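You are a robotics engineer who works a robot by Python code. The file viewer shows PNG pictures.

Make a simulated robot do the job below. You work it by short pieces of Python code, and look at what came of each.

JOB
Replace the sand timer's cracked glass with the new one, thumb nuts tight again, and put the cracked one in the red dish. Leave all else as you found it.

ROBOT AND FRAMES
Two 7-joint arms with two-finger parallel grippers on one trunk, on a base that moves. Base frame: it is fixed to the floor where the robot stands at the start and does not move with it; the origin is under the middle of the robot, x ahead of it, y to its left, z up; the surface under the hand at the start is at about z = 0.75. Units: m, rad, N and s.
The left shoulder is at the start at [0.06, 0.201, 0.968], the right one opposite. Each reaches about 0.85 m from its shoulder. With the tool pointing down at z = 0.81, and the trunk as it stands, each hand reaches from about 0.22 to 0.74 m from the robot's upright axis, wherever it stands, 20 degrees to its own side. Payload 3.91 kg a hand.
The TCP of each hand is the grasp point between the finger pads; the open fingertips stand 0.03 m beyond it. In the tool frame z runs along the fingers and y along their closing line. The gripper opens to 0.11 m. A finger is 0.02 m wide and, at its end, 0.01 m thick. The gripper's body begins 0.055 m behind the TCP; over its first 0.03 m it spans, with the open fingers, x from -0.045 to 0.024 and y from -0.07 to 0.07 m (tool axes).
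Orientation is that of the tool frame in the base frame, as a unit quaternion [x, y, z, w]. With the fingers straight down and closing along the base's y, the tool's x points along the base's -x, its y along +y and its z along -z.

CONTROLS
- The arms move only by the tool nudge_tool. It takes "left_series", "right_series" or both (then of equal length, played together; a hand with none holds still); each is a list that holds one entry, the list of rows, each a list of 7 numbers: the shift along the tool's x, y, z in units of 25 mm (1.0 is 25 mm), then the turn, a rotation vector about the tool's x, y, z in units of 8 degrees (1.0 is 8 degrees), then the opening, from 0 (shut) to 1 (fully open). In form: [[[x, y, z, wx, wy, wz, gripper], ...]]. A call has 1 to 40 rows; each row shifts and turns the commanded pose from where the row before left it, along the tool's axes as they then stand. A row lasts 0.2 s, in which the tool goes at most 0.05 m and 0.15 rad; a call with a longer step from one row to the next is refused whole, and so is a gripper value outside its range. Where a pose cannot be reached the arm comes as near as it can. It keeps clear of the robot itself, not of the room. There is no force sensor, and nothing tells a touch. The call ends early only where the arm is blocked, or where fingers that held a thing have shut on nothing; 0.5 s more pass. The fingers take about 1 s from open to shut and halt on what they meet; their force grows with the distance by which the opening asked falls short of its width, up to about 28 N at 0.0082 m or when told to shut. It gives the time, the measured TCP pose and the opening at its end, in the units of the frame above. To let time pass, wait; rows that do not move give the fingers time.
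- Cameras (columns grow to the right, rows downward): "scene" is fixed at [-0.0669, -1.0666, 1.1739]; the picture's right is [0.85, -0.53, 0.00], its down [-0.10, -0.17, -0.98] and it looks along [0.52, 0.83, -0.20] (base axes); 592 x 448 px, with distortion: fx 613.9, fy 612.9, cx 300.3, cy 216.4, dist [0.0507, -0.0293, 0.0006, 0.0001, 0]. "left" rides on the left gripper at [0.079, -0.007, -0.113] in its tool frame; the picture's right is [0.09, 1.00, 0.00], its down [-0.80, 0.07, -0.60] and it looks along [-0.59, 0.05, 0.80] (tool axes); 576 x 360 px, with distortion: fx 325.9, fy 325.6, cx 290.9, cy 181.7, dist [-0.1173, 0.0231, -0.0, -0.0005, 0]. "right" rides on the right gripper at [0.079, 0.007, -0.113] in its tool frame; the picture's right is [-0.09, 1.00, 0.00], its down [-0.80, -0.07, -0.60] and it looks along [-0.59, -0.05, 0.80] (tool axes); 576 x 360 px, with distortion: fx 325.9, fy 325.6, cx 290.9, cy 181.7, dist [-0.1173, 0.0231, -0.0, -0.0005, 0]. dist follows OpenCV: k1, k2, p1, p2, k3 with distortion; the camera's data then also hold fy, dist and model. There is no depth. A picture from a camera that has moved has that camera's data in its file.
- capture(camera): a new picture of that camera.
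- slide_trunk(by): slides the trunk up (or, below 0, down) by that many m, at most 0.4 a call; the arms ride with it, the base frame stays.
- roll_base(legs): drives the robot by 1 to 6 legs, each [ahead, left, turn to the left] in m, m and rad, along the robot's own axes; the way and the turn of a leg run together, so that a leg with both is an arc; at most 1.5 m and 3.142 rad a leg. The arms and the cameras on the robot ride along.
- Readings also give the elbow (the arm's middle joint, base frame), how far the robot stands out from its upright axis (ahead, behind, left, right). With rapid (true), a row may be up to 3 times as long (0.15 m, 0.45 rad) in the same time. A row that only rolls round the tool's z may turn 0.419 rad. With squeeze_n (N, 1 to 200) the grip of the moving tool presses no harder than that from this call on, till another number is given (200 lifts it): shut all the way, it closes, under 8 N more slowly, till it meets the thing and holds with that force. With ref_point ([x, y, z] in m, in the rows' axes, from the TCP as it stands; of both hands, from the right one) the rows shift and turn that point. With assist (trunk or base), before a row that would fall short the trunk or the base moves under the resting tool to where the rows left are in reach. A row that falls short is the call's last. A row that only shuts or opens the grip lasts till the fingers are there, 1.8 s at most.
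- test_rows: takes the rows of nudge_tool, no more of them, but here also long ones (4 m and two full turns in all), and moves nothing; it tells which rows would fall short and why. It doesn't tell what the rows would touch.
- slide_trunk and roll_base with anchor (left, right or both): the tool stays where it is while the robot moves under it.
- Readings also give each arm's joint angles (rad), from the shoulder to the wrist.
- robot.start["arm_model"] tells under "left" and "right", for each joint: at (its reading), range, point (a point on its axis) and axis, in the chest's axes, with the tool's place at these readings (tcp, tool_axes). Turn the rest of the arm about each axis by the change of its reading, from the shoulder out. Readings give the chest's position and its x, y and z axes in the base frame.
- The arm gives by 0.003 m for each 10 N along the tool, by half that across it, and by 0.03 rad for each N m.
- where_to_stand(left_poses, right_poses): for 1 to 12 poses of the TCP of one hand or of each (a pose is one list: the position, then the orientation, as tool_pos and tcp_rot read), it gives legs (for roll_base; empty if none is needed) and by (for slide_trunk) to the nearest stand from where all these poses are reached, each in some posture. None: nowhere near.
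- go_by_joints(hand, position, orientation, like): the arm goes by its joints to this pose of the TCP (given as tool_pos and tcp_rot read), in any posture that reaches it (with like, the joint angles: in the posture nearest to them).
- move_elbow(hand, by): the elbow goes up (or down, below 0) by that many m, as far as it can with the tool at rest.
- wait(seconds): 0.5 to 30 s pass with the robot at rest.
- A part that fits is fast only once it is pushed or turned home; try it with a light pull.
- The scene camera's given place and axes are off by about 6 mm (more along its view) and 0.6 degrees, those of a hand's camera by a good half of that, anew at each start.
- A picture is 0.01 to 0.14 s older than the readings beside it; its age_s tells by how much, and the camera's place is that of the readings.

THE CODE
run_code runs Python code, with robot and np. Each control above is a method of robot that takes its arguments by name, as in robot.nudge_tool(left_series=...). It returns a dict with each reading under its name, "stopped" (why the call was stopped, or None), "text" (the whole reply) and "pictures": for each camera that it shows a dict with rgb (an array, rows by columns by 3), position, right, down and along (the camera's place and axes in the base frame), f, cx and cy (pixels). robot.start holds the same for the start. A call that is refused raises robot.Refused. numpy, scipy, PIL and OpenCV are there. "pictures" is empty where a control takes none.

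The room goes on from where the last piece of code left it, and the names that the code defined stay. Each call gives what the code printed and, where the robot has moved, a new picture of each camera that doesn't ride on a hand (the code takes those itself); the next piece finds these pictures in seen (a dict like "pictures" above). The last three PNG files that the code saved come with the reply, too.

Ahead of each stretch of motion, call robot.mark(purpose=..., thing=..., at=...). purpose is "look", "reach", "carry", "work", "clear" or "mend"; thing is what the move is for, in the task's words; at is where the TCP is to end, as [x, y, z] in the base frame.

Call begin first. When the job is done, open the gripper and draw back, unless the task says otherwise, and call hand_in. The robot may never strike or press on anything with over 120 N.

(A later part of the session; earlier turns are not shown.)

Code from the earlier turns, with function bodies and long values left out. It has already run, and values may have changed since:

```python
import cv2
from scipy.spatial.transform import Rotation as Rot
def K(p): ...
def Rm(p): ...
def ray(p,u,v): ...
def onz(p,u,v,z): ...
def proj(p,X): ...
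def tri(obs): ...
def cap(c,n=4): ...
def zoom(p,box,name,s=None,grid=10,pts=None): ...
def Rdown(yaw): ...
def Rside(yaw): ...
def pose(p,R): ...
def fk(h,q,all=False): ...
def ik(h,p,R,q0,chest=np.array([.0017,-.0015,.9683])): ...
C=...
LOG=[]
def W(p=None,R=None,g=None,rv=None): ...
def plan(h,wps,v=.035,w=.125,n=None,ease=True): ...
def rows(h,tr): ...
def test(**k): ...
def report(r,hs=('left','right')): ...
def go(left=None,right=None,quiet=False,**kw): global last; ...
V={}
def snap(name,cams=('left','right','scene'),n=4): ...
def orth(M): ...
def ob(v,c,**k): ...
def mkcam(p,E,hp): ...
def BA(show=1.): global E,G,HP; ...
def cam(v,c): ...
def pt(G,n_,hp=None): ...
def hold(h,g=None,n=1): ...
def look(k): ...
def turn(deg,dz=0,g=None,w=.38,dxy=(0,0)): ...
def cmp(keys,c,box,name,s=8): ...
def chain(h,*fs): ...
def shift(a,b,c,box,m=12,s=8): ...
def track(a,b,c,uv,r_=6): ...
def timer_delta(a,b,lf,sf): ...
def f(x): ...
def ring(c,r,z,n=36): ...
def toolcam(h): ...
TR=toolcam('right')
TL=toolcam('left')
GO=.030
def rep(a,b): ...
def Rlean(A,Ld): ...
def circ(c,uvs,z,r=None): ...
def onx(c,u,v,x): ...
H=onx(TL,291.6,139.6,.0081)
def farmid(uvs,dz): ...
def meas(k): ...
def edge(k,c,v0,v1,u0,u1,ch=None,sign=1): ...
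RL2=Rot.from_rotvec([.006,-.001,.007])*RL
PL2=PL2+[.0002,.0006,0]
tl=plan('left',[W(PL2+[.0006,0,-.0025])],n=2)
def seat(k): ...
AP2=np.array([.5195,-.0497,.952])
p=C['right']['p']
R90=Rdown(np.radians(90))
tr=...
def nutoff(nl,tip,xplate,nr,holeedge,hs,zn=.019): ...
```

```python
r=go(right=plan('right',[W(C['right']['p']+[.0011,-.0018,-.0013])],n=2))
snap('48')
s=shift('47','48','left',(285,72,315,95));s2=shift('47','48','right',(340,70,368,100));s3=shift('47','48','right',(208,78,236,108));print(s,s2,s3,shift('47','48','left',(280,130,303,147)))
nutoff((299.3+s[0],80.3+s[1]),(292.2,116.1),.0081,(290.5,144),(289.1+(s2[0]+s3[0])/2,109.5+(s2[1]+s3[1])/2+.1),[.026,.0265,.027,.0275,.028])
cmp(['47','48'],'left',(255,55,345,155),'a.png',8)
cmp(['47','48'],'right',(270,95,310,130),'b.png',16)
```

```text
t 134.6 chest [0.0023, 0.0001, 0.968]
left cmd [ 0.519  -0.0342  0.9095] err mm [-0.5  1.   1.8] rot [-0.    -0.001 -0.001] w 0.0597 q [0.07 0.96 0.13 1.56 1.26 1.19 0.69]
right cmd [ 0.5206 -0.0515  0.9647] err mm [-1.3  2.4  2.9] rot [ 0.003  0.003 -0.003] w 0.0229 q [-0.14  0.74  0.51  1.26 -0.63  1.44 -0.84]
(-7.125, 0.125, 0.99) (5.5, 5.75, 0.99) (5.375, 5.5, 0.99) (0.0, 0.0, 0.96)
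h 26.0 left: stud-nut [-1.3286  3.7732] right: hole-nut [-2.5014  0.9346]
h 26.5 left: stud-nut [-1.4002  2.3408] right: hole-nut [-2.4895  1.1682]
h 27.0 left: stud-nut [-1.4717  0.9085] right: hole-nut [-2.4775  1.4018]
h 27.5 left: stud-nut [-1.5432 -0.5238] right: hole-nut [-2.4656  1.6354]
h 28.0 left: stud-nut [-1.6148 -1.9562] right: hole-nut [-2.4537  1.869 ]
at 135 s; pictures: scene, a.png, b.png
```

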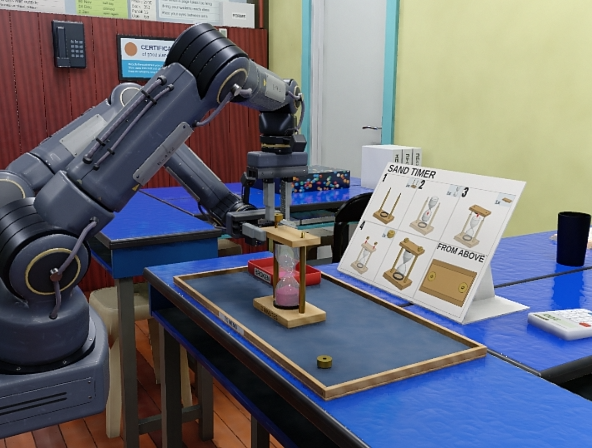

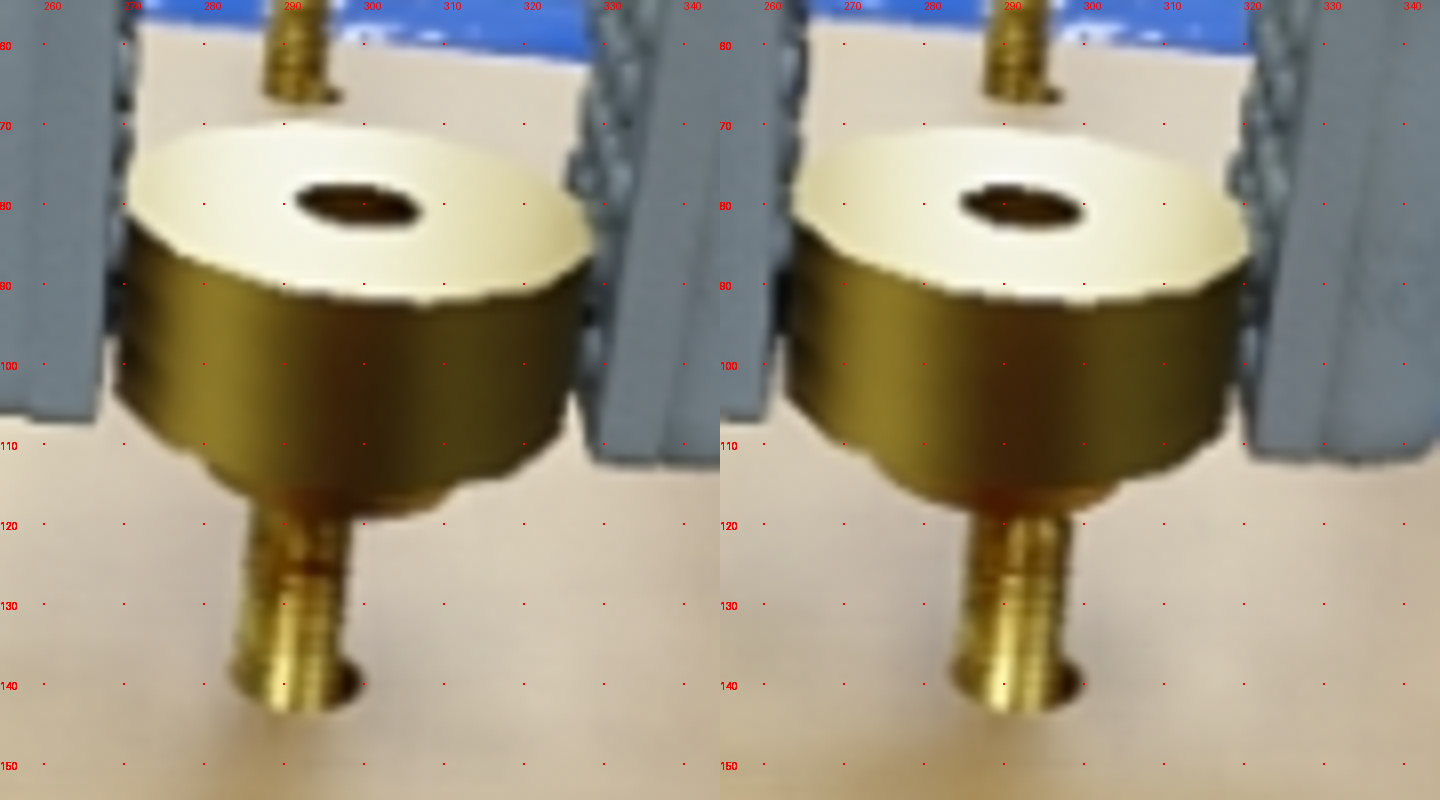

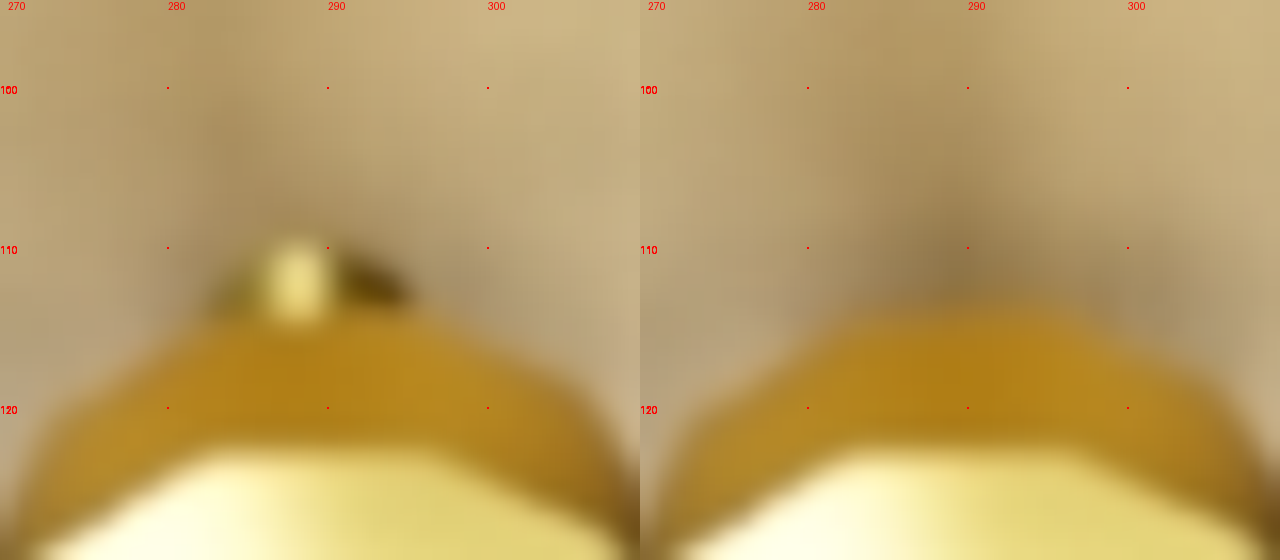

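```python
def off_near(k):
    snap(k,('left','right'))
    s=shift('47',k,'left',(285,72,315,95),m=30);s2=shift('47',k,'right',(340,70,368,100),m=20);s3=shift('47',k,'right',(208,78,236,108),m=20)
    S_=onx(TL,292.2,116.1,.0081+.0114);R=C['right']['R'];best=None
    for h in np.arange(.014,.031,.00005):
        dl=RL2.apply(S_-onx(TL,299.3+s[0],80.3+s[1],.0081+h))
        dr=R.apply(onz(TR,289.1+(s2[0]+s3[0])/2,109.5+(s2[1]+s3[1])/2,.019+h)-[.00365,0,0]-onz(TR,290.5,144,.019))+[.0008,-.0002,0]
        if best is None or abs(dl[1]-dr[1])<best[0]: best=(abs(dl[1]-dr[1]),h,dl,dr)
    print(k,s,'h',round(best[1]*1000,1),'left',best[2][:2]*1000,'right',best[3][:2]*1000);return best[1],best[2][:2]
r=go(right=plan('right',[W(C['right']['p']+[-.0008,.0006,-.0003])],n=2))
h,d=off_near('49')
```

```text
t 135.3 chest [0.0023, 0.0001, 0.968]
left cmd [ 0.519  -0.0342  0.9095] err mm [-0.5  1.   1.8] rot [-0.004 -0.001 -0.001] w 0.0597 q [0.07 0.96 0.13 1.56 1.26 1.19 0.69]
right cmd [ 0.5198 -0.0509  0.9644] err mm [0.2 1.2 3.2] rot [ 0.003  0.003 -0.003] w 0.0229 q [-0.15  0.74  0.51  1.27 -0.63  1.44 -0.84]
49 (-5.125, 0.875, 0.99) h 27.0 left [-0.6701  0.2132] right [-0.8402  0.1766]
at 135 s; pictures: scene
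```

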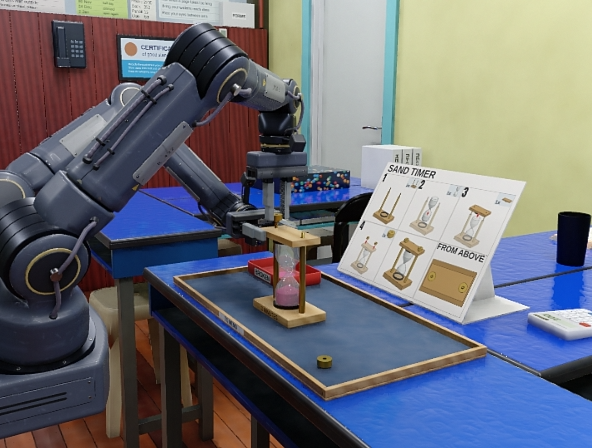

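```python
p=C['right']['p']+[-.0006,.0001,0]
r=go(right=[(p+[0,0,-.0004],R90,0),(p+[0,0,-.0012],R90,0),(p+[0,0,-.0028],R90,0),(p+[0,0,-.0045],R90,0)])
h,d=off_near('50')
if h<.0242:
    r=go(right=plan('right',[W(C['right']['p']+[0,0,-(h-.0171)-.0008])],n=3))
    h,d=off_near('51')
    cmp(['50','51'],'left',(255,55,345,155),'a.png',8)
else: cmp(['49','50'],'left',(255,55,345,155),'a.png',8)
```

```text
t 136.3 chest [0.0023, 0.0001, 0.968]
left cmd [ 0.519  -0.0342  0.9095] err mm [-0.5  1.   1.8] rot [ 0.001 -0.002  0.   ] w 0.0597 q [0.07 0.96 0.13 1.56 1.26 1.19 0.69]
right cmd [ 0.5192 -0.0508  0.9599] err mm [-0.4  1.9  3.4] rot [0.003 0.003 0.   ] w 0.0229 q [-0.14  0.75  0.51  1.28 -0.64  1.43 -0.84]
50 (-5.0, 11.0, 0.98) h 22.5 left [-0.1751  0.5254] right [-0.3999  0.5862]
t 137.2 chest [0.0021, 0.0001, 0.968]
left cmd [ 0.519  -0.0342  0.9095] err mm [-1.   1.4  2.5] rot [-0.001 -0.002  0.002] w 0.0597 q [0.07 0.96 0.13 1.56 1.26 1.19 0.69]
right cmd [ 0.5192 -0.0508  0.9537] err mm [-0.1  2.3  3.1] rot [ 0.     0.003 -0.003] w 0.0229 q [-0.14  0.75  0.5   1.29 -0.64  1.42 -0.83]
51 (-5.375, 23.875, 0.93) h 17.0 left [ 0.1933 -0.0881] right [-0.0922 -0.0819]
at 137 s; pictures: scene, a.png
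```

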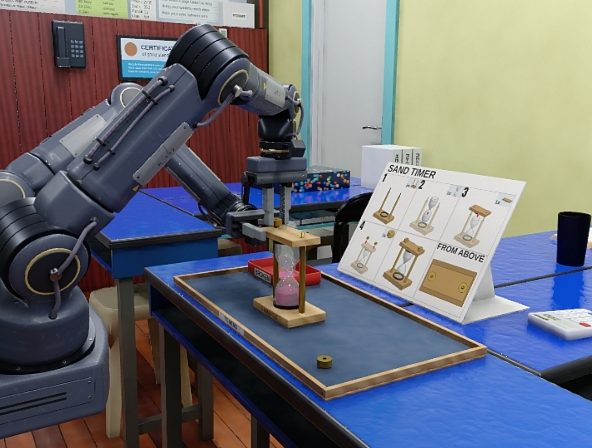

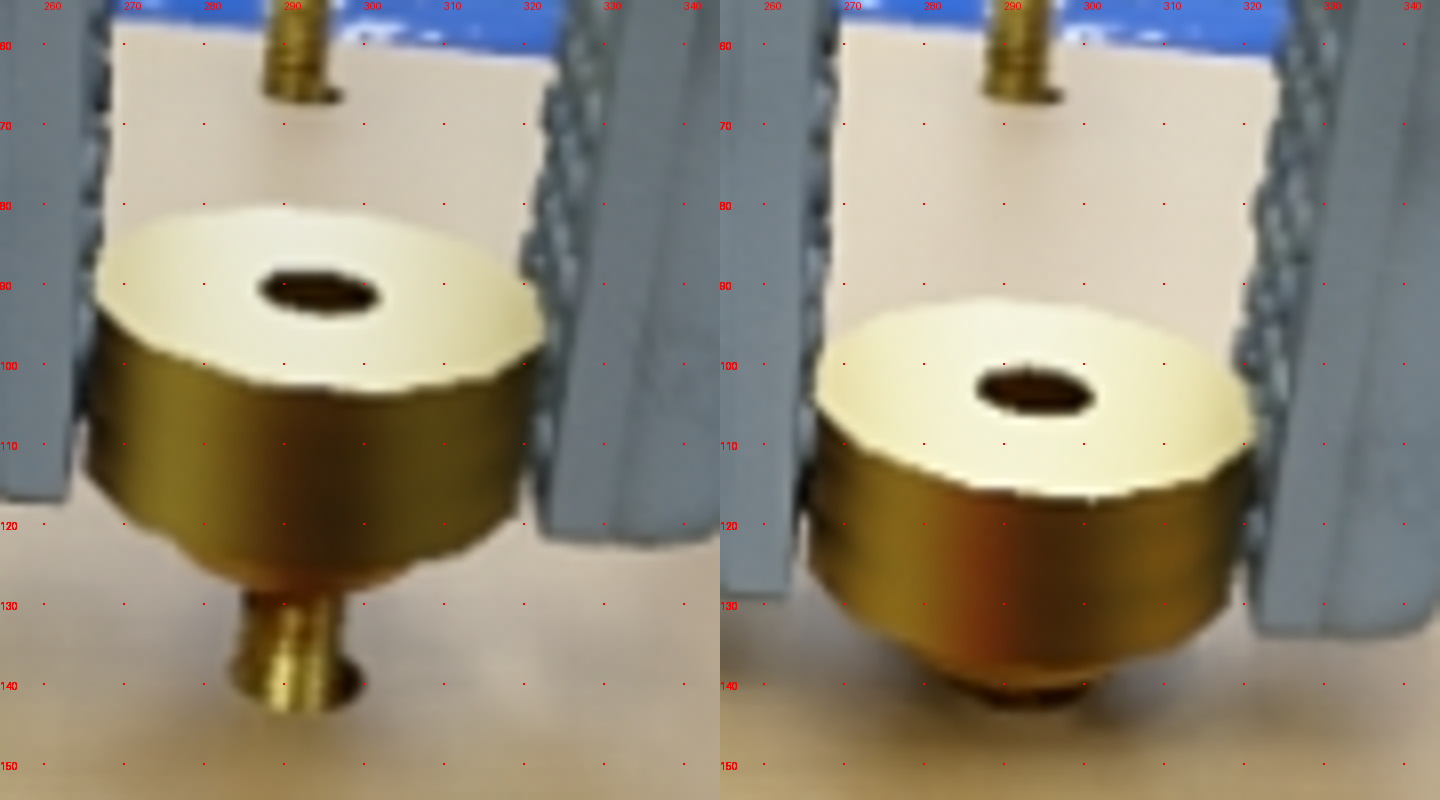

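```python
robot.mark(purpose='work',thing='left thumb nut',at=list(map(float,C['right']['p']-[0,0,.003])))
r=go(right=turn(-226,-.0016,w=.33))
def hole(k,c,box):
    x0,y0,x1,y1=box;g=V[k,c]['rgb'][y0:y1,x0:x1].astype(np.float32).mean(2);g=cv2.resize(g,None,fx=8,fy=8,interpolation=cv2.INTER_CUBIC)
    from scipy import ndimage as ni
    m=g<g.min()+.4*(np.percentile(g,70)-g.min());l,n=ni.label(m)
    best=None
    for i in range(1,n+1):
        ys,xs=np.nonzero(l==i)
        if ys.max()<g.shape[0]-1 and ys.min()>0 and (best is None or len(ys)>best[2]): best=(round((xs.mean()+.5)/8-.5+x0,2),round((ys.mean()+.5)/8-.5+y0,2),len(ys))
    return best
snap('52')
for k in ['18','210a','211a','212a','51','52']: print(k,hole(k,'left',(283,97,299,118)))
cmp(['212a','52'],'left',(255,55,345,165),'a.png',7)
cmp(['51','52'],'right',(250,100,330,175),'b.png',6)
```

```text
t 140.4 chest [0.0032, -0.0001, 0.9685]
left cmd [ 0.519  -0.0342  0.9095] err mm [-1.1  1.1  2.5] rot [ 0.002 -0.001  0.001] w 0.0597 q [0.07 0.96 0.13 1.56 1.26 1.19 0.69]
right cmd [ 0.5192 -0.0508  0.9521] err mm [-0.2  4.8  3.8] rot [ 0.004 -0.005  0.003] w 0.0229 q [-0.62  0.72 -0.31  1.3  -0.13  1.27  2.78]
18 (np.float64(293.67), np.float64(110.92), 3052)
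210a (np.float64(293.39), np.float64(108.26), 3113)
211a (np.float64(293.49), np.float64(106.29), 3118)
212a (np.float64(293.73), np.float64(104.28), 2904)
51 (np.float64(293.18), np.float64(103.49), 3308)
52 (np.float64(292.91), np.float64(104.85), 3414)
at 140 s; pictures: scene, a.png, b.png
```

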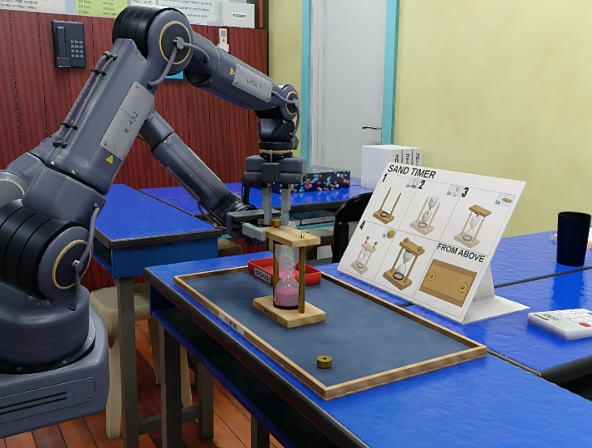

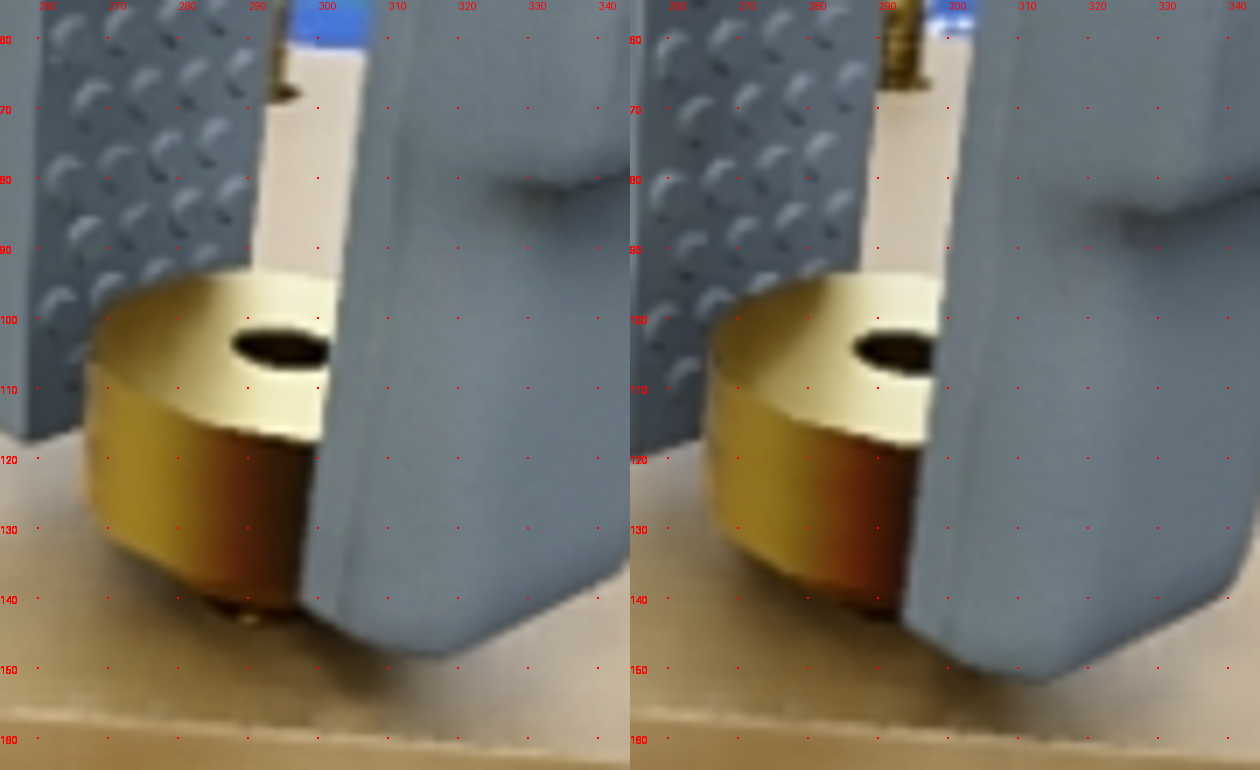

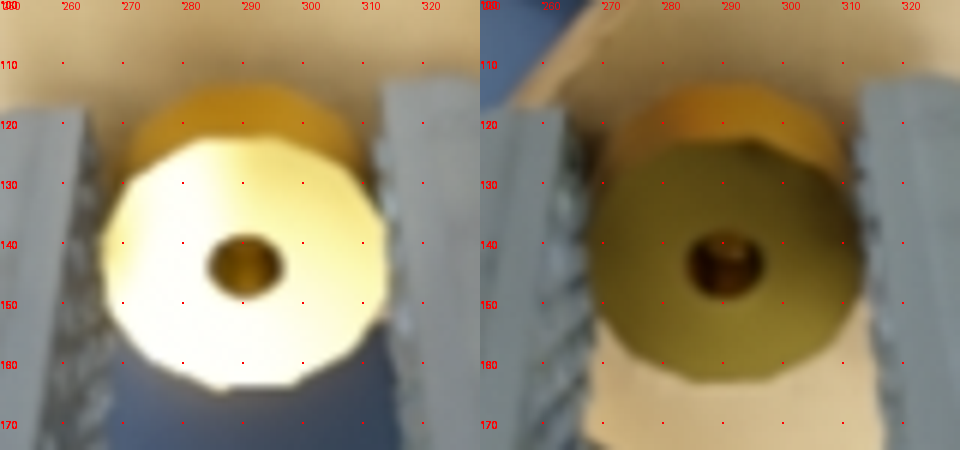

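```python
for i,(dz,dxy) in enumerate([(.0017,(.0003,.0018)),(0,(0,0))]):
    r=go(right=chain('right',lambda:hold('right',GO),lambda:turn(330,dz,w=.4,dxy=dxy),lambda:hold('right',0)),quiet=True)
    snap(f'53{i}a',n=2)
    r=go(right=turn(-330,-.001,w=.4))
    snap(f'53{i}b',n=2); rep('51',f'53{i}b');print(hole(f'53{i}b','left',(283,99,298,118)))
cmp(['530b','531b'],'left',(255,55,345,165),'a.png',7)
cmp(['530a','530b','531a','531b'],'right',(255,100,325,175),'b.png',6)
```

```text
t 148.7 chest [0.0016, 0.0001, 0.9678]
left cmd [ 0.519  -0.0342  0.9095] err mm [-0.8  1.9  2.5] rot [-0.    -0.001  0.003] w 0.0597 q [0.07 0.96 0.13 1.56 1.26 1.19 0.69]
right cmd [ 0.5195 -0.049   0.9528] err mm [-0.1  2.4  4.2] rot [-0.003  0.001 -0.004] w 0.0214 q [-0.62  0.73 -0.32  1.29 -0.12  1.29  2.78]
Traceback (most recent call last):
  File "code55", line 5, in <module>
    snap(f'53{i}b',n=2); rep('51',f'53{i}b');print(hole(f'53{i}b','left',(283,99,298,118)))
                         ~~~^^^^^^^^^^^^^^^^
  File "code25", line 13, in rep
    def rep(a,b): print('plate',shift(a,b,'left',(214,146,228,160)),shift(a,b,'left',(352,158,368,172)),'bg',shift(a,b,'left',(20,20,100,120)),'base',shift(a,b,'scene',(275,305,328,330)))
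                                                                                                                                                      ~~~~~^^^^^^^^^^^^^^^^^^^^^^^^^^^^^^^
  File "code16", line 3, in shift
    A=cv2.resize(V[a,c]['rgb'],None,fx=s,fy=s,interpolation=cv2.INTER_CUBIC);B=cv2.resize(V[b,c]['rgb'],None,fx=s,fy=s,interpolation=cv2.INTER_CUBIC)
                 ~^^^^^
KeyError: ('51', 'scene')
at 149 s; pictures: scene
```

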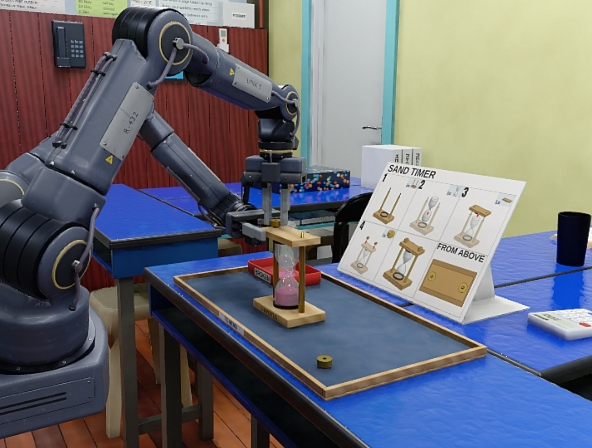

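```python
rep('47','530b');print(hole('530b','left',(283,99,298,118)))
i=1
r=go(right=chain('right',lambda:hold('right',GO),lambda:turn(330,-.0005,w=.4),lambda:hold('right',0)),quiet=True)
snap(f'53{i}a',n=2)
r=go(right=turn(-330,-.001,w=.4))
snap(f'53{i}b',n=2); rep('47',f'53{i}b');print(hole(f'53{i}b','left',(283,101,298,118)))
cmp(['530b','531b'],'left',(255,55,345,165),'a.png',7)
cmp(['530a','530b','531a','531b'],'right',(255,100,325,175),'b.png',6)
```

```text
plate (0.0, 0.0, 0.99) (0.0, 0.0, 1.0) bg (1.25, -0.125, 1.0) base (-0.5, -0.25, 0.99)
(np.float64(292.27), np.float64(106.77), 3456)
t 157.0 chest [0.003, 0.0008, 0.9687]
left cmd [ 0.519  -0.0342  0.9095] err mm [-0.9  1.5  2.5] rot [-0.002 -0.001  0.001] w 0.0597 q [0.07 0.96 0.13 1.56 1.27 1.19 0.69]
right cmd [ 0.5195 -0.049   0.9513] err mm [-1.3  3.4  2. ] rot [-0.001 -0.003 -0.004] w 0.0216 q [-0.63  0.72 -0.33  1.3  -0.12  1.26  2.78]
plate (0.0, 0.0, 0.99) (0.0, 0.0, 1.0) bg (0.625, -0.125, 1.0) base (-0.625, 0.0, 1.0)
(np.float64(292.55), np.float64(108.61), 3105)
at 157 s; pictures: scene, a.png, b.png
```

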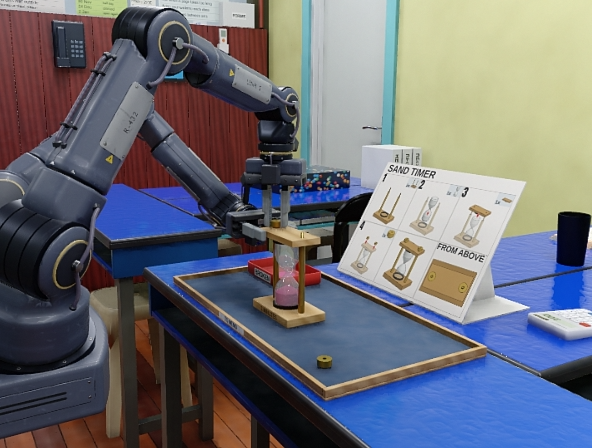

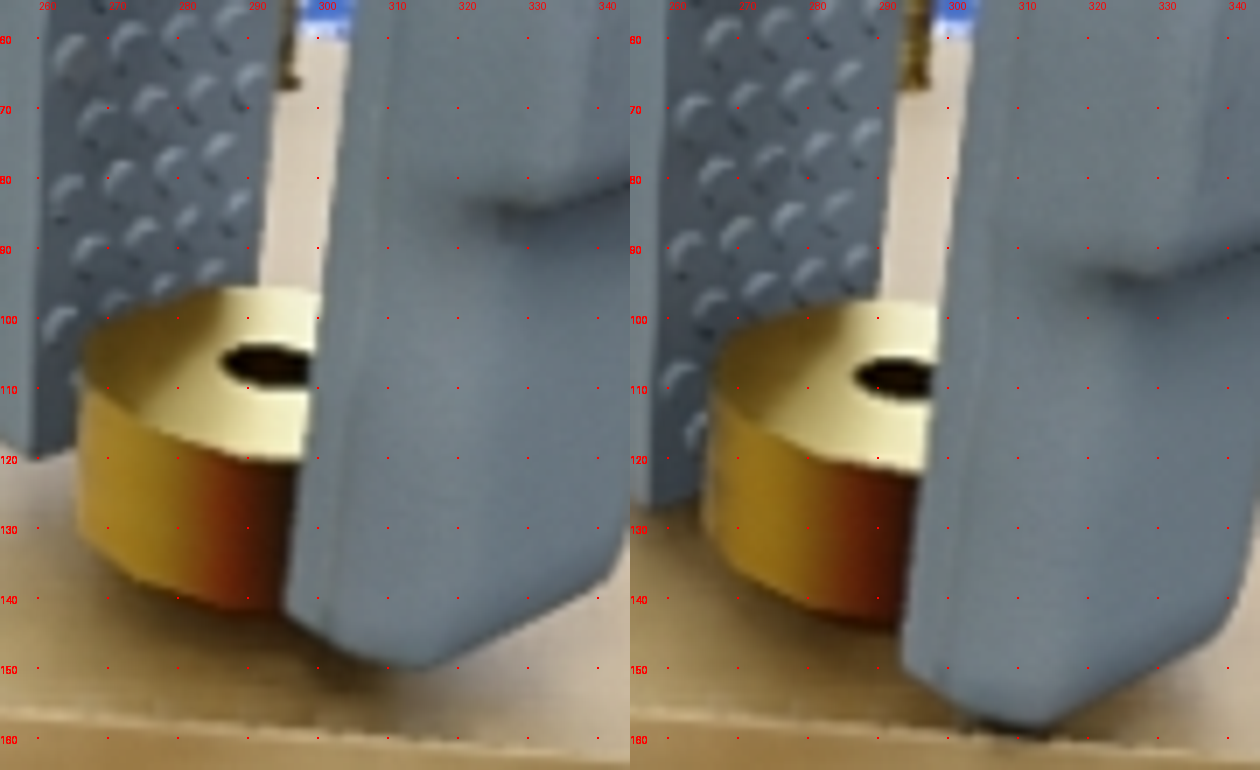

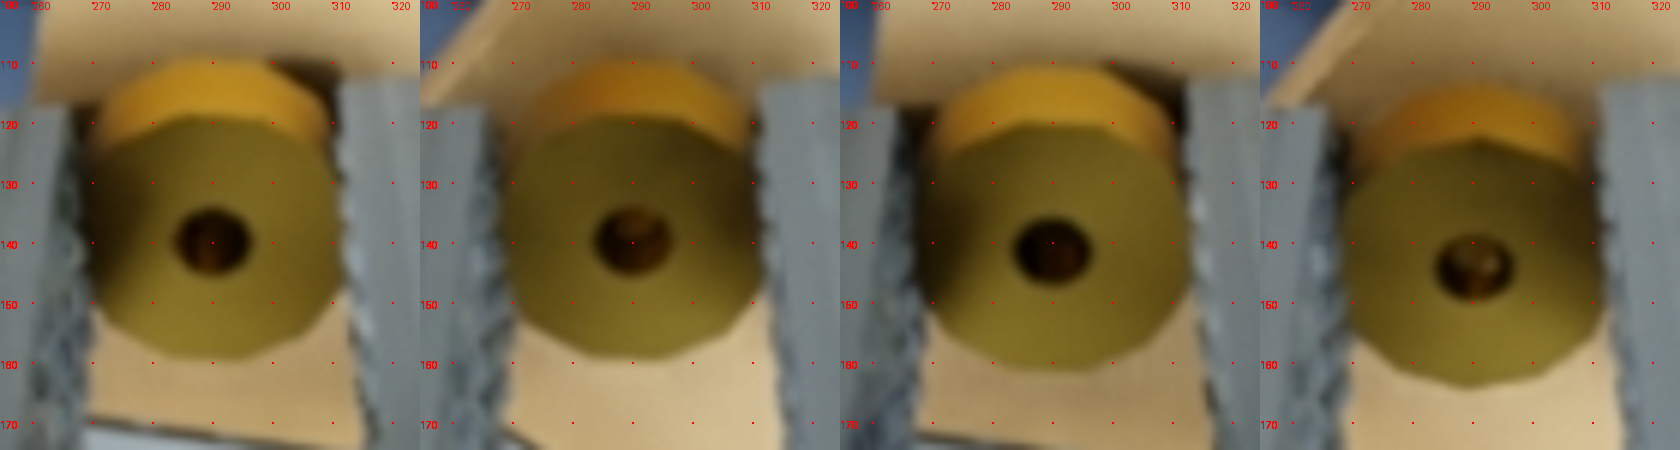

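```python
def nutang(k,ctr=None):
    """orientation of the 12-gon in the right camera, deg mod 30"""
    from scipy.ndimage import map_coordinates
    hc=hole(k,'right',(278,130,302,156));c=onz(TR,hc[0],hc[1],.019)
    g=V[k,'right']['rgb'].astype(float);A=np.radians(np.r_[np.arange(-44,45,2),np.arange(136,225,2)]);rs=np.arange(.0102,.0132,.00005);R_=[]
    for a in A:
        uv=proj(TR,c+np.outer(rs,[np.cos(a),np.sin(a),0]))
        pr=np.array([map_coordinates(g[...,j],[uv[:,1],uv[:,0]],order=1) for j in range(3)])
        d=np.linalg.norm(np.diff(pr,axis=1),axis=0)**3;R_.append((d*rs[1:]).sum()/d.sum())
    R_=np.array(R_);s=(np.cos(A)>0)*1.
    M=np.c_[np.cos(12*A),np.sin(12*A),s,1-s,s*np.sin(A),(1-s)*np.sin(A),s*np.cos(A),(1-s)*np.cos(A)]
    x=np.linalg.lstsq(M,R_,rcond=None)[0];return round(float(np.degrees(np.arctan2(x[1],x[0]))/12%30),1),round(float(np.hypot(*x[:2]))*1000,2)
r=go(right=chain('right',lambda:hold('right',GO),lambda:turn(330,0,w=.4),lambda:hold('right',0,2)),quiet=True)
snap('54a',n=2)
r=go(right=turn(-240,-.0007,w=.36))
snap('54b',n=2);rep('47','54b')
cmp(['531b','54b'],'left',(255,55,345,165),'a.png',7)
cmp(['54a','54b'],'right',(255,100,325,175),'b.png',6)
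print(hole('54b','left',(283,101,298,120)))
for k in ['19','20','530a','530b','531a','531b','54a','54b']:
    try: print(k,nutang(k))
    except Exception as e: print(k,e)
```

```text
t 165.4 chest [0.0028, 0.0008, 0.9689]
left cmd [ 0.519  -0.0342  0.9095] err mm [-0.8  1.6  2.4] rot [ 0.003 -0.     0.   ] w 0.0597 q [0.07 0.96 0.13 1.56 1.26 1.19 0.69]
right cmd [ 0.5195 -0.049   0.9506] err mm [-1.7  3.4  2.3] rot [-0.001  0.003  0.004] w 0.0214 q [-0.43  0.7   0.01  1.3  -0.34  1.31  1.35]
plate (0.125, -0.125, 0.99) (0.0, 0.0, 1.0) bg (0.25, -1.125, 1.0) base (-0.75, 0.0, 1.0)
(np.float64(296.76), np.float64(110.39), 413)
19 (15.4, 0.15)
20 (15.8, 0.23)
530a (20.9, 0.16)
530b (22.0, 0.15)
531a (21.3, 0.17)
531b (8.6, 0.12)
54a (10.8, 0.16)
54b (19.7, 0.16)
at 165 s; pictures: scene, a.png, b.png
```

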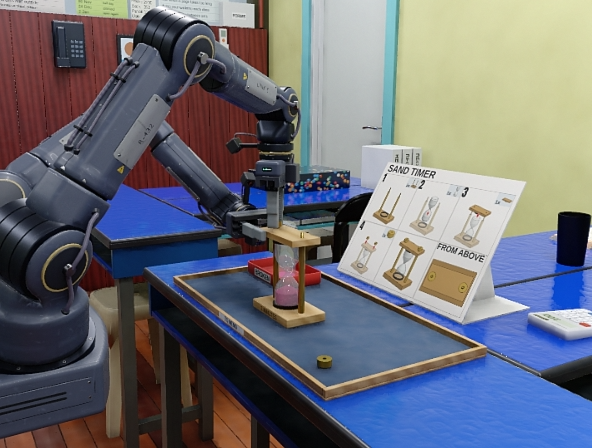

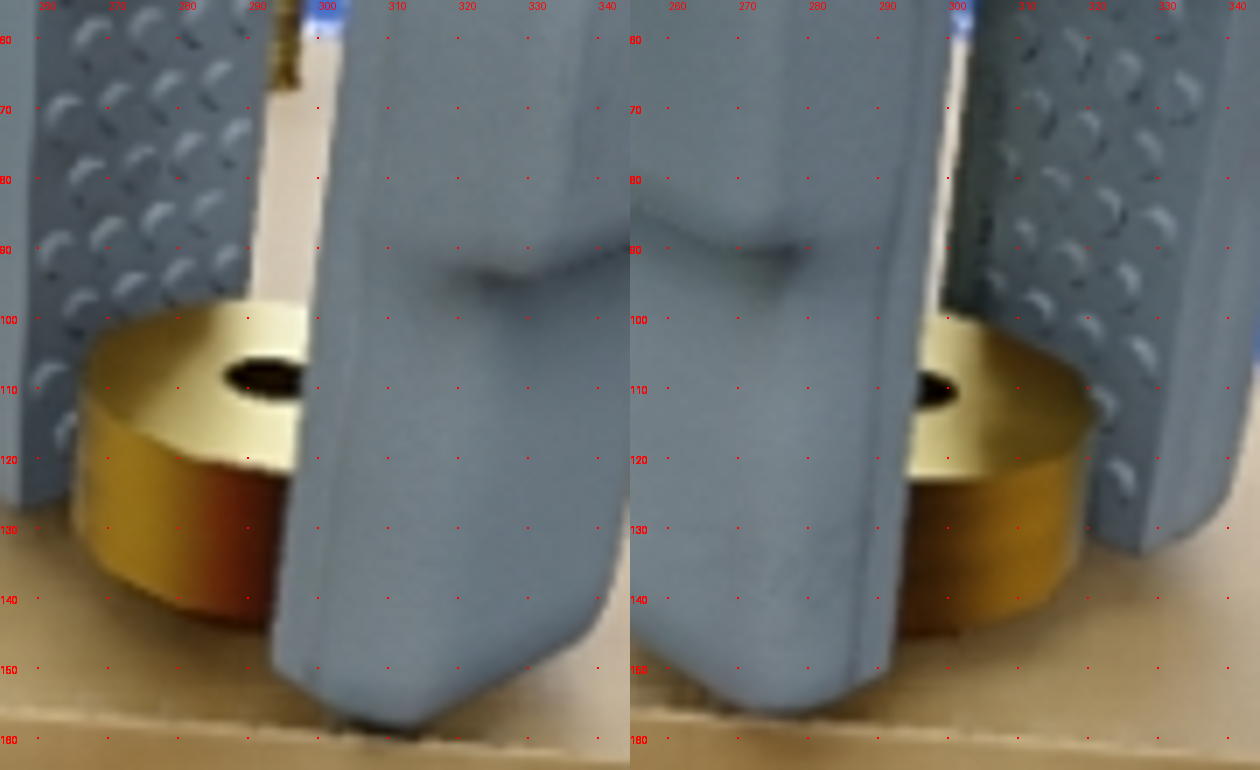

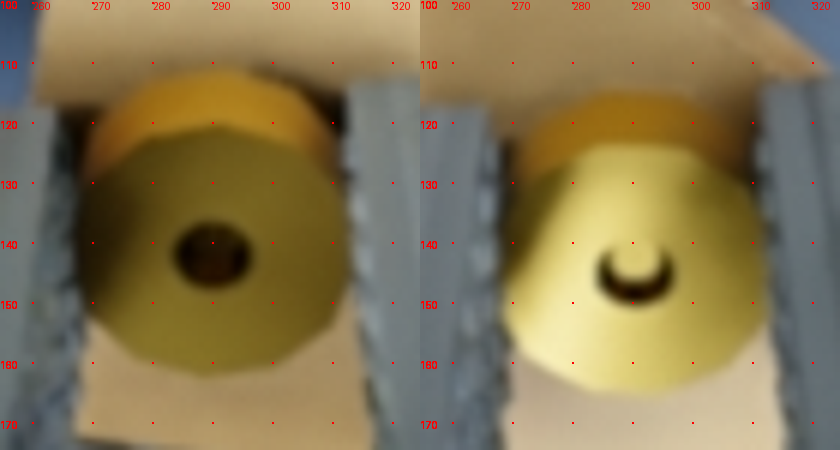

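```python
def tighten(tag,prev,steps,deg=20):
    a0=nutang(prev)[0];ks=[]
    for i in range(steps):
        r=go(right=plan('right',[W(rv=[0,0,-np.radians(deg)])],n=2),quiet=True);k=f'{tag}{i}';snap(k,n=2);ks.append(k)
        a=nutang(k)[0];sl=(a0-a+5)%30-5;a0=a
        e=[(Rot.from_quat(r[h+'_tcp_rot'])*C[h]['R'].inv()).as_rotvec()[2].round(3) for h in ('left','right')]
        print(k,'slip',round(sl,1),'w',r['right_grip_width'],'yaw err',e,'bg',shift(prev,k,'left',(420,60,520,160)),'q7',r['right_joint angles'][6])
        if sl>deg*.5 or e[1]>.014: break
    return ks
ks=tighten('55','54b',4)
cmp(['54b']+ks,'left',(255,75,345,165),'a.png',4)
cmp(['54b']+ks,'right',(255,100,325,175),'b.png',5)
```

```text
550 slip -2.3 w 0.0214 yaw err [np.float64(0.001), np.float64(0.004)] bg (-0.125, 0.0, 1.0) q7 1.682
551 slip 0.2 w 0.0214 yaw err [np.float64(0.0), np.float64(0.005)] bg (0.0, -0.25, 1.0) q7 1.991
552 slip -0.3 w 0.0214 yaw err [np.float64(0.0), np.float64(0.005)] bg (-0.125, -0.25, 1.0) q7 2.306
553 slip 0.4 w 0.0214 yaw err [np.float64(-0.002), np.float64(0.006)] bg (-0.125, -0.25, 1.0) q7 2.618
at 168 s; pictures: scene, a.png, b.png
```

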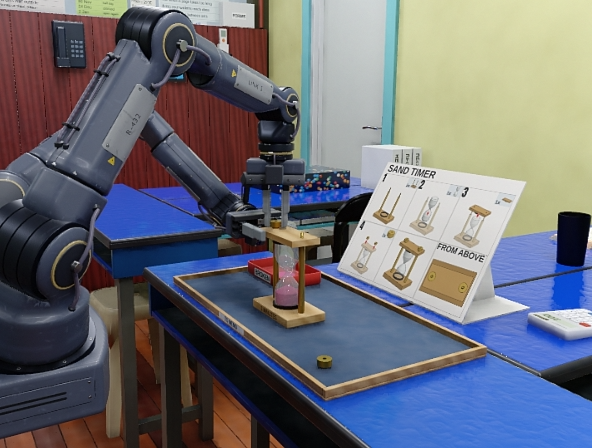

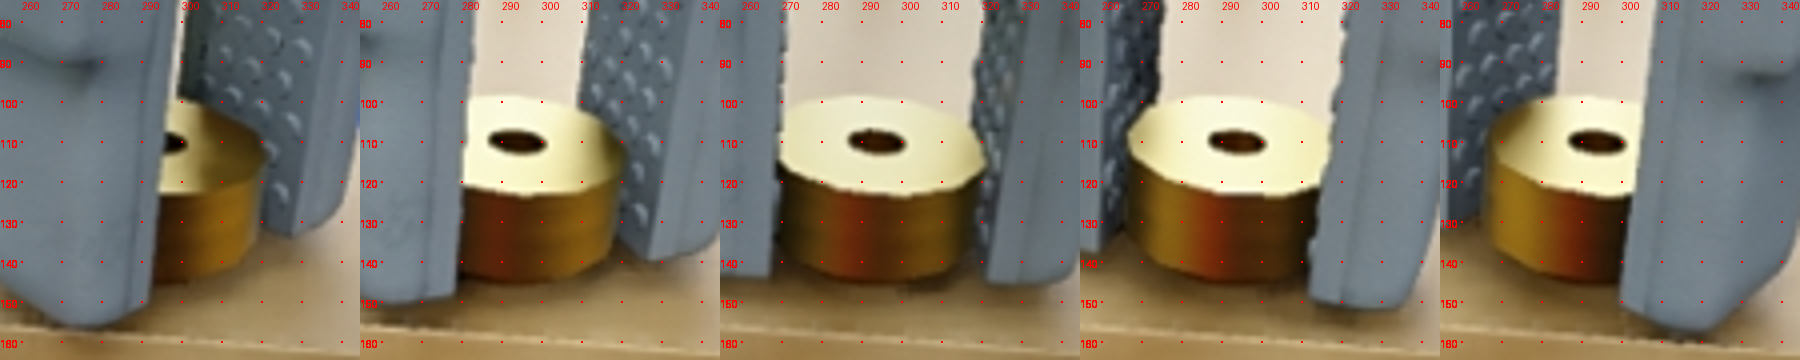

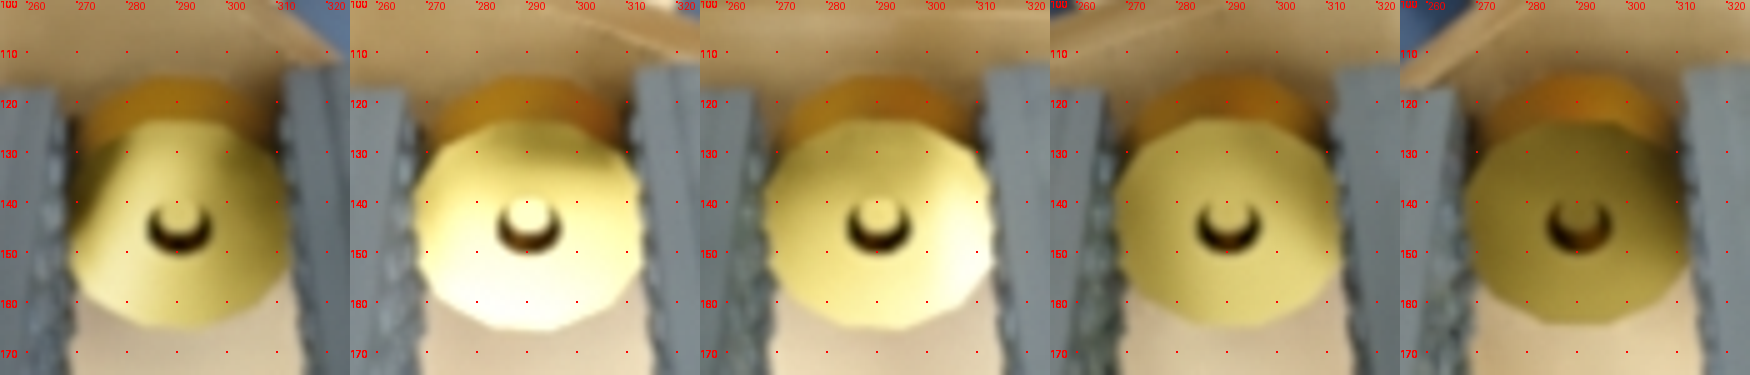

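```python
for k in ['18']+ks: print(k,hole(k,'left',(283,103,304,118)))
r=go(right=chain('right',lambda:hold('right',GO),lambda:turn(180,.0003,w=.4),lambda:hold('right',0,2)),quiet=True)
snap('56a',n=2);print(r['right_grip_width'],nutang('56a'))
ks=tighten('56','56a',8)
for k in ks: print(k,hole(k,'left',(283,103,304,118)))
cmp((['56a']+ks)[-5:],'left',(255,75,345,165),'a.png',4)
cmp((['56a']+ks)[-5:],'right',(255,100,325,175),'b.png',5)
```

```text
18 (np.float64(294.74), np.float64(111.01), 3687)
550 (np.float64(293.89), np.float64(110.07), 3662)
551 (np.float64(293.74), np.float64(110.05), 3727)
552 (np.float64(293.78), np.float64(110.09), 3641)
553 (np.float64(293.78), np.float64(110.13), 3674)
0.0214 (19.0, 0.09)
560 slip 10.5 w 0.0214 yaw err [np.float64(0.002), np.float64(0.005)] bg (-0.25, 0.0, 1.0) q7 0.075
560 (np.float64(288.59), np.float64(109.37), 942)
at 173 s; pictures: scene, a.png, b.png
```

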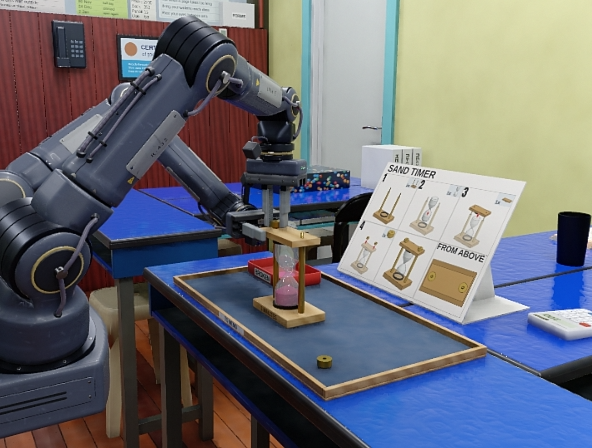

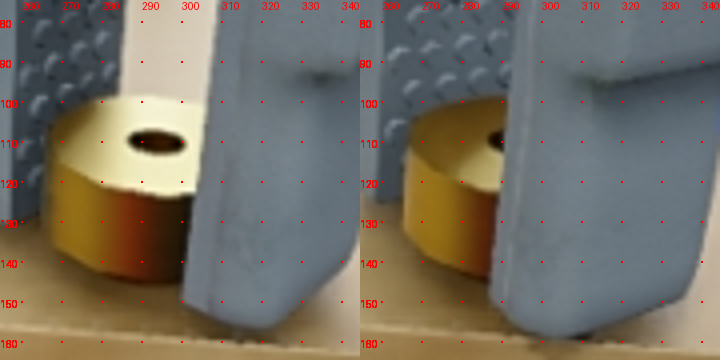

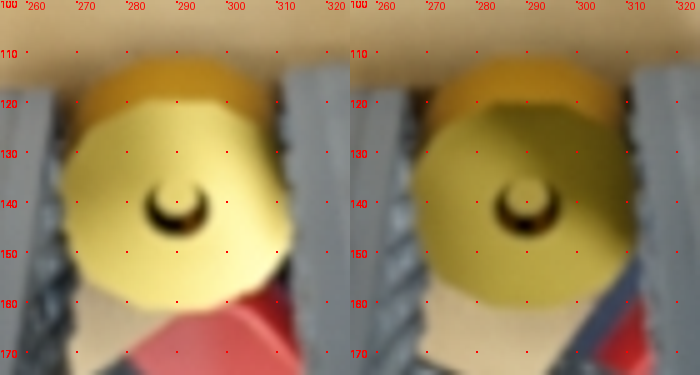

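```python
for cc,rr in LOG[-22:]:
    o=[]
    for h in ('right','left'):
        X,RR=fk(h,rr[h+'_joint angles']);e=(Rot.from_matrix(RR)*cc[h]['R'].inv()).as_rotvec()
        o.append(((X+[.0017,-.0015,.9683]-cc[h]['p'])*1000).round(1));o.append((e*1000).round(1))
    yaw=np.degrees((cc['right']['R']*Rdown(0).inv()).as_rotvec()[2])
    print(rr['t'],round(yaw),rr['right_grip_width'],*o)
print()
for cc,rr in LOG[2:26]:
    X,RR=fk('right',rr['right_joint angles']);e=(Rot.from_matrix(RR)*cc['right']['R'].inv()).as_rotvec()
    print(rr['t'],round(np.degrees((cc['right']['R']*Rdown(0).inv()).as_rotvec()[2])),rr['right_grip_width'],((X+[.0017,-.0015,.9683]-cc['right']['p'])*1000).round(1),(e*1000).round(1))
cmp(['18','551','553'],'left',(262,40,326,155),'a.png',9)
cmp(['19','56a','560'],'right',(255,100,325,175),'b.png',8)
```

```text
126.9 52 0.0342 [-2.9  0.7  5.8] [ 1.9 -4.7 -0.4] [-2.  -0.6  1.8] [ 2.7 -3.5  2.6]
128.3 52 0.0342 [-2.8  0.5  5.8] [ 0.6 -5.2  1. ] [-2.8 -0.5  3.9] [ 1.4 -4.9  3.9]
128.9 52 0.0342 [-3.1  0.8  5.1] [ 1.2 -3.4  1.6] [-2.2  0.1  4.1] [ 1.1 -4.   6.2]
130.3 52 0.0229 [-2.1  1.6  4.9] [ 2.2 -2.6  1.3] [-2.9 -0.2  3.9] [-1.  -1.7  2. ]
133.9 90 0.0229 [-4.2  1.9  5. ] [ 0.8 -1.  -1.2] [-2.5 -0.   3.9] [ 0.1 -6.2  1.4]
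134.6 90 0.0229 [-2.2  1.2  5.4] [ 1.8 -2.9 -0.6] [-2.6 -0.   4.1] [-0.6 -4.2  0.8]
135.3 90 0.0229 [-2.3  1.5  5.5] [ 0.8 -2.3 -0.5] [-2.6 -0.   4.1] [-0.6 -4.2  0.8]
136.3 90 0.0229 [-2.1  0.2  4.8] [ 0.7  0.2 -1.7] [-2.6 -0.   4.1] [-0.6 -4.2  0.8]
137.2 90 0.0229 [-2.5  1.5  6.1] [ 0.3  1.  -0.6] [-2.6 -0.   4.1] [-0.6 -4.2  0.8]
140.4 -136 0.0229 [-2.1  3.4  6.5] [  3.4 -10.1   6.5] [-3.  -1.   3.8] [ 0.1 -5.9 -0.8]
145.1 -166 0.0217 [-3.  -0.   5.3] [-2.6  1.6  2.3] [-2.6 -0.2  3.5] [ 0.1 -5.2  1.1]
148.7 -136 0.0214 [-1.9  0.8  6.1] [-2.7 -2.1 -3. ] [-1.7  0.8  3.7] [-0.7 -4.3  3.2]
153.4 -166 0.0228 [-4.1  1.3  3.9] [ 3.  -4.4  5.2] [-2.6 -0.   4.1] [-0.6 -4.2  0.8]
157.0 -136 0.0216 [-2.5  1.   4.2] [ 2.3 -8.1 -2.6] [-2.9 -0.2  3.9] [-1.  -3.7  2. ]
162.1 -166 0.0226 [-2.7  1.1  4.6] [ 4.8 -5.2  4.8] [-2.6 -0.   4.1] [-0.6 -6.2  0.8]
165.4 -46 0.0214 [-3.9  1.8  4.8] [-2.  -1.6  3.2] [-2.9 -0.6  3.8] [ 1.6 -4.  -0.6]
166.2 -66 0.0214 [-3.4  2.   4.9] [-0.2 -3.9  4.5] [-2.9 -0.6  3.8] [ 1.6 -4.  -0.6]
167.0 -86 0.0214 [-2.6  1.5  4.2] [ 6.1 -0.1  5.3] [-2.2 -0.4  4.2] [ 1.6 -3.8  0.3]
167.8 -106 0.0214 [-2.1  1.5  4.8] [ 5.5 -1.8  4.4] [-2.2 -0.4  4.2] [ 1.6 -5.8  0.3]
168.5 -126 0.0214 [-2.5  1.6  4.2] [ 2.9 -4.2  7.3] [-2.7 -0.3  4.7] [ 1.7 -6.9  0.1]
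172.4 54 0.0214 [-2.6  0.8  3.6] [-1.9 -1.4  2.6] [-2.8  0.1  3.3] [ 0.7 -3.3  0.3]
173.2 34 0.0214 [-2.9  1.1  3.8] [-0.1 -2.3  4.9] [-2.8  0.1  3.3] [ 0.7 -3.3  0.3]

9.0 -136 0.023 [-4.  -0.2  3.1] [-2.1 -6.5  2.2]
11.8 44 0.023 [-3.1  0.2  2.9] [ 0.2 -2.4 -0.4]
13.6 164 0.023 [-3.5 -0.5  1.1] [-1.9  1.9 -4.4]
18.4 -136 0.0318 [-3.3 -1.1  3.3] [ 1.5 -3.3 -3.9]
22.7 -166 0.0212 [-2.6 -0.2  2.7] [-1.2 -2.3 -1.9]
23.6 -166 0.0212 [-3.1 -0.1  2. ] [-4.1 -2.3 -3.2]
28.2 -136 0.0324 [-2.7  0.3  2.8] [-2.4 -5.3 -0.5]
32.5 -166 0.0213 [-2.2  0.4  2.8] [-6.3 -2.2 -2.3]
36.5 -136 0.0324 [-2.   0.   4.2] [ 0.9 -3.2 -5.5]
40.9 -166 0.0228 [-3.5 -0.4  3.4] [-1.4 -4.9 -2.4]
41.7 -166 0.0228 [-2.1 -0.8  2.3] [-1.  -4.7 -1.2]
42.7 -166 0.0228 [-3.3 -0.   3.6] [-1.5 -5.   1.7]
48.4 44 0.0228 [-2.1  1.9  4.1] [ 1.8 -2.8  1.2]
49.1 44 0.0228 [-0.7  0.6  5.5] [ 2.9 -4.9 -1.3]
50.0 44 0.0376 [-0.8  0.6  4.2] [ 2.8 -4.1  0.1]
55.9 -136 0.0334 [-2.5  0.2  3.7] [ 1.7 -2.4 -2.1]
57.9 -136 0.023 [-2.8 -0.6  4. ] [ 1.3 -0.9 -3.2]
61.9 -166 0.023 [-3.8  0.2  3.9] [-1.2 -8.6  2.5]
66.6 -136 0.0216 [-2.3 -0.1  3.5] [-1.3 -1.5  0.9]
70.2 -166 0.0213 [-3.6 -0.4  4.4] [-0.6 -8.7  5. ]
75.2 -136 0.023 [-2.7 -0.5  4.5] [-0.4  0.2  0.3]
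78.9 -166 0.0226 [-3.5 -0.5  4.4] [-2.5 -6.5  5.8]
83.8 -136 0.0226 [-2.7  0.3  5.2] [ 1.  -2.1  3.2]
86.4 44 0.0226 [-3.9 -0.7  5.1] [-1.6 -6.9  2.5]
at 173 s; pictures: a.png, b.png
```

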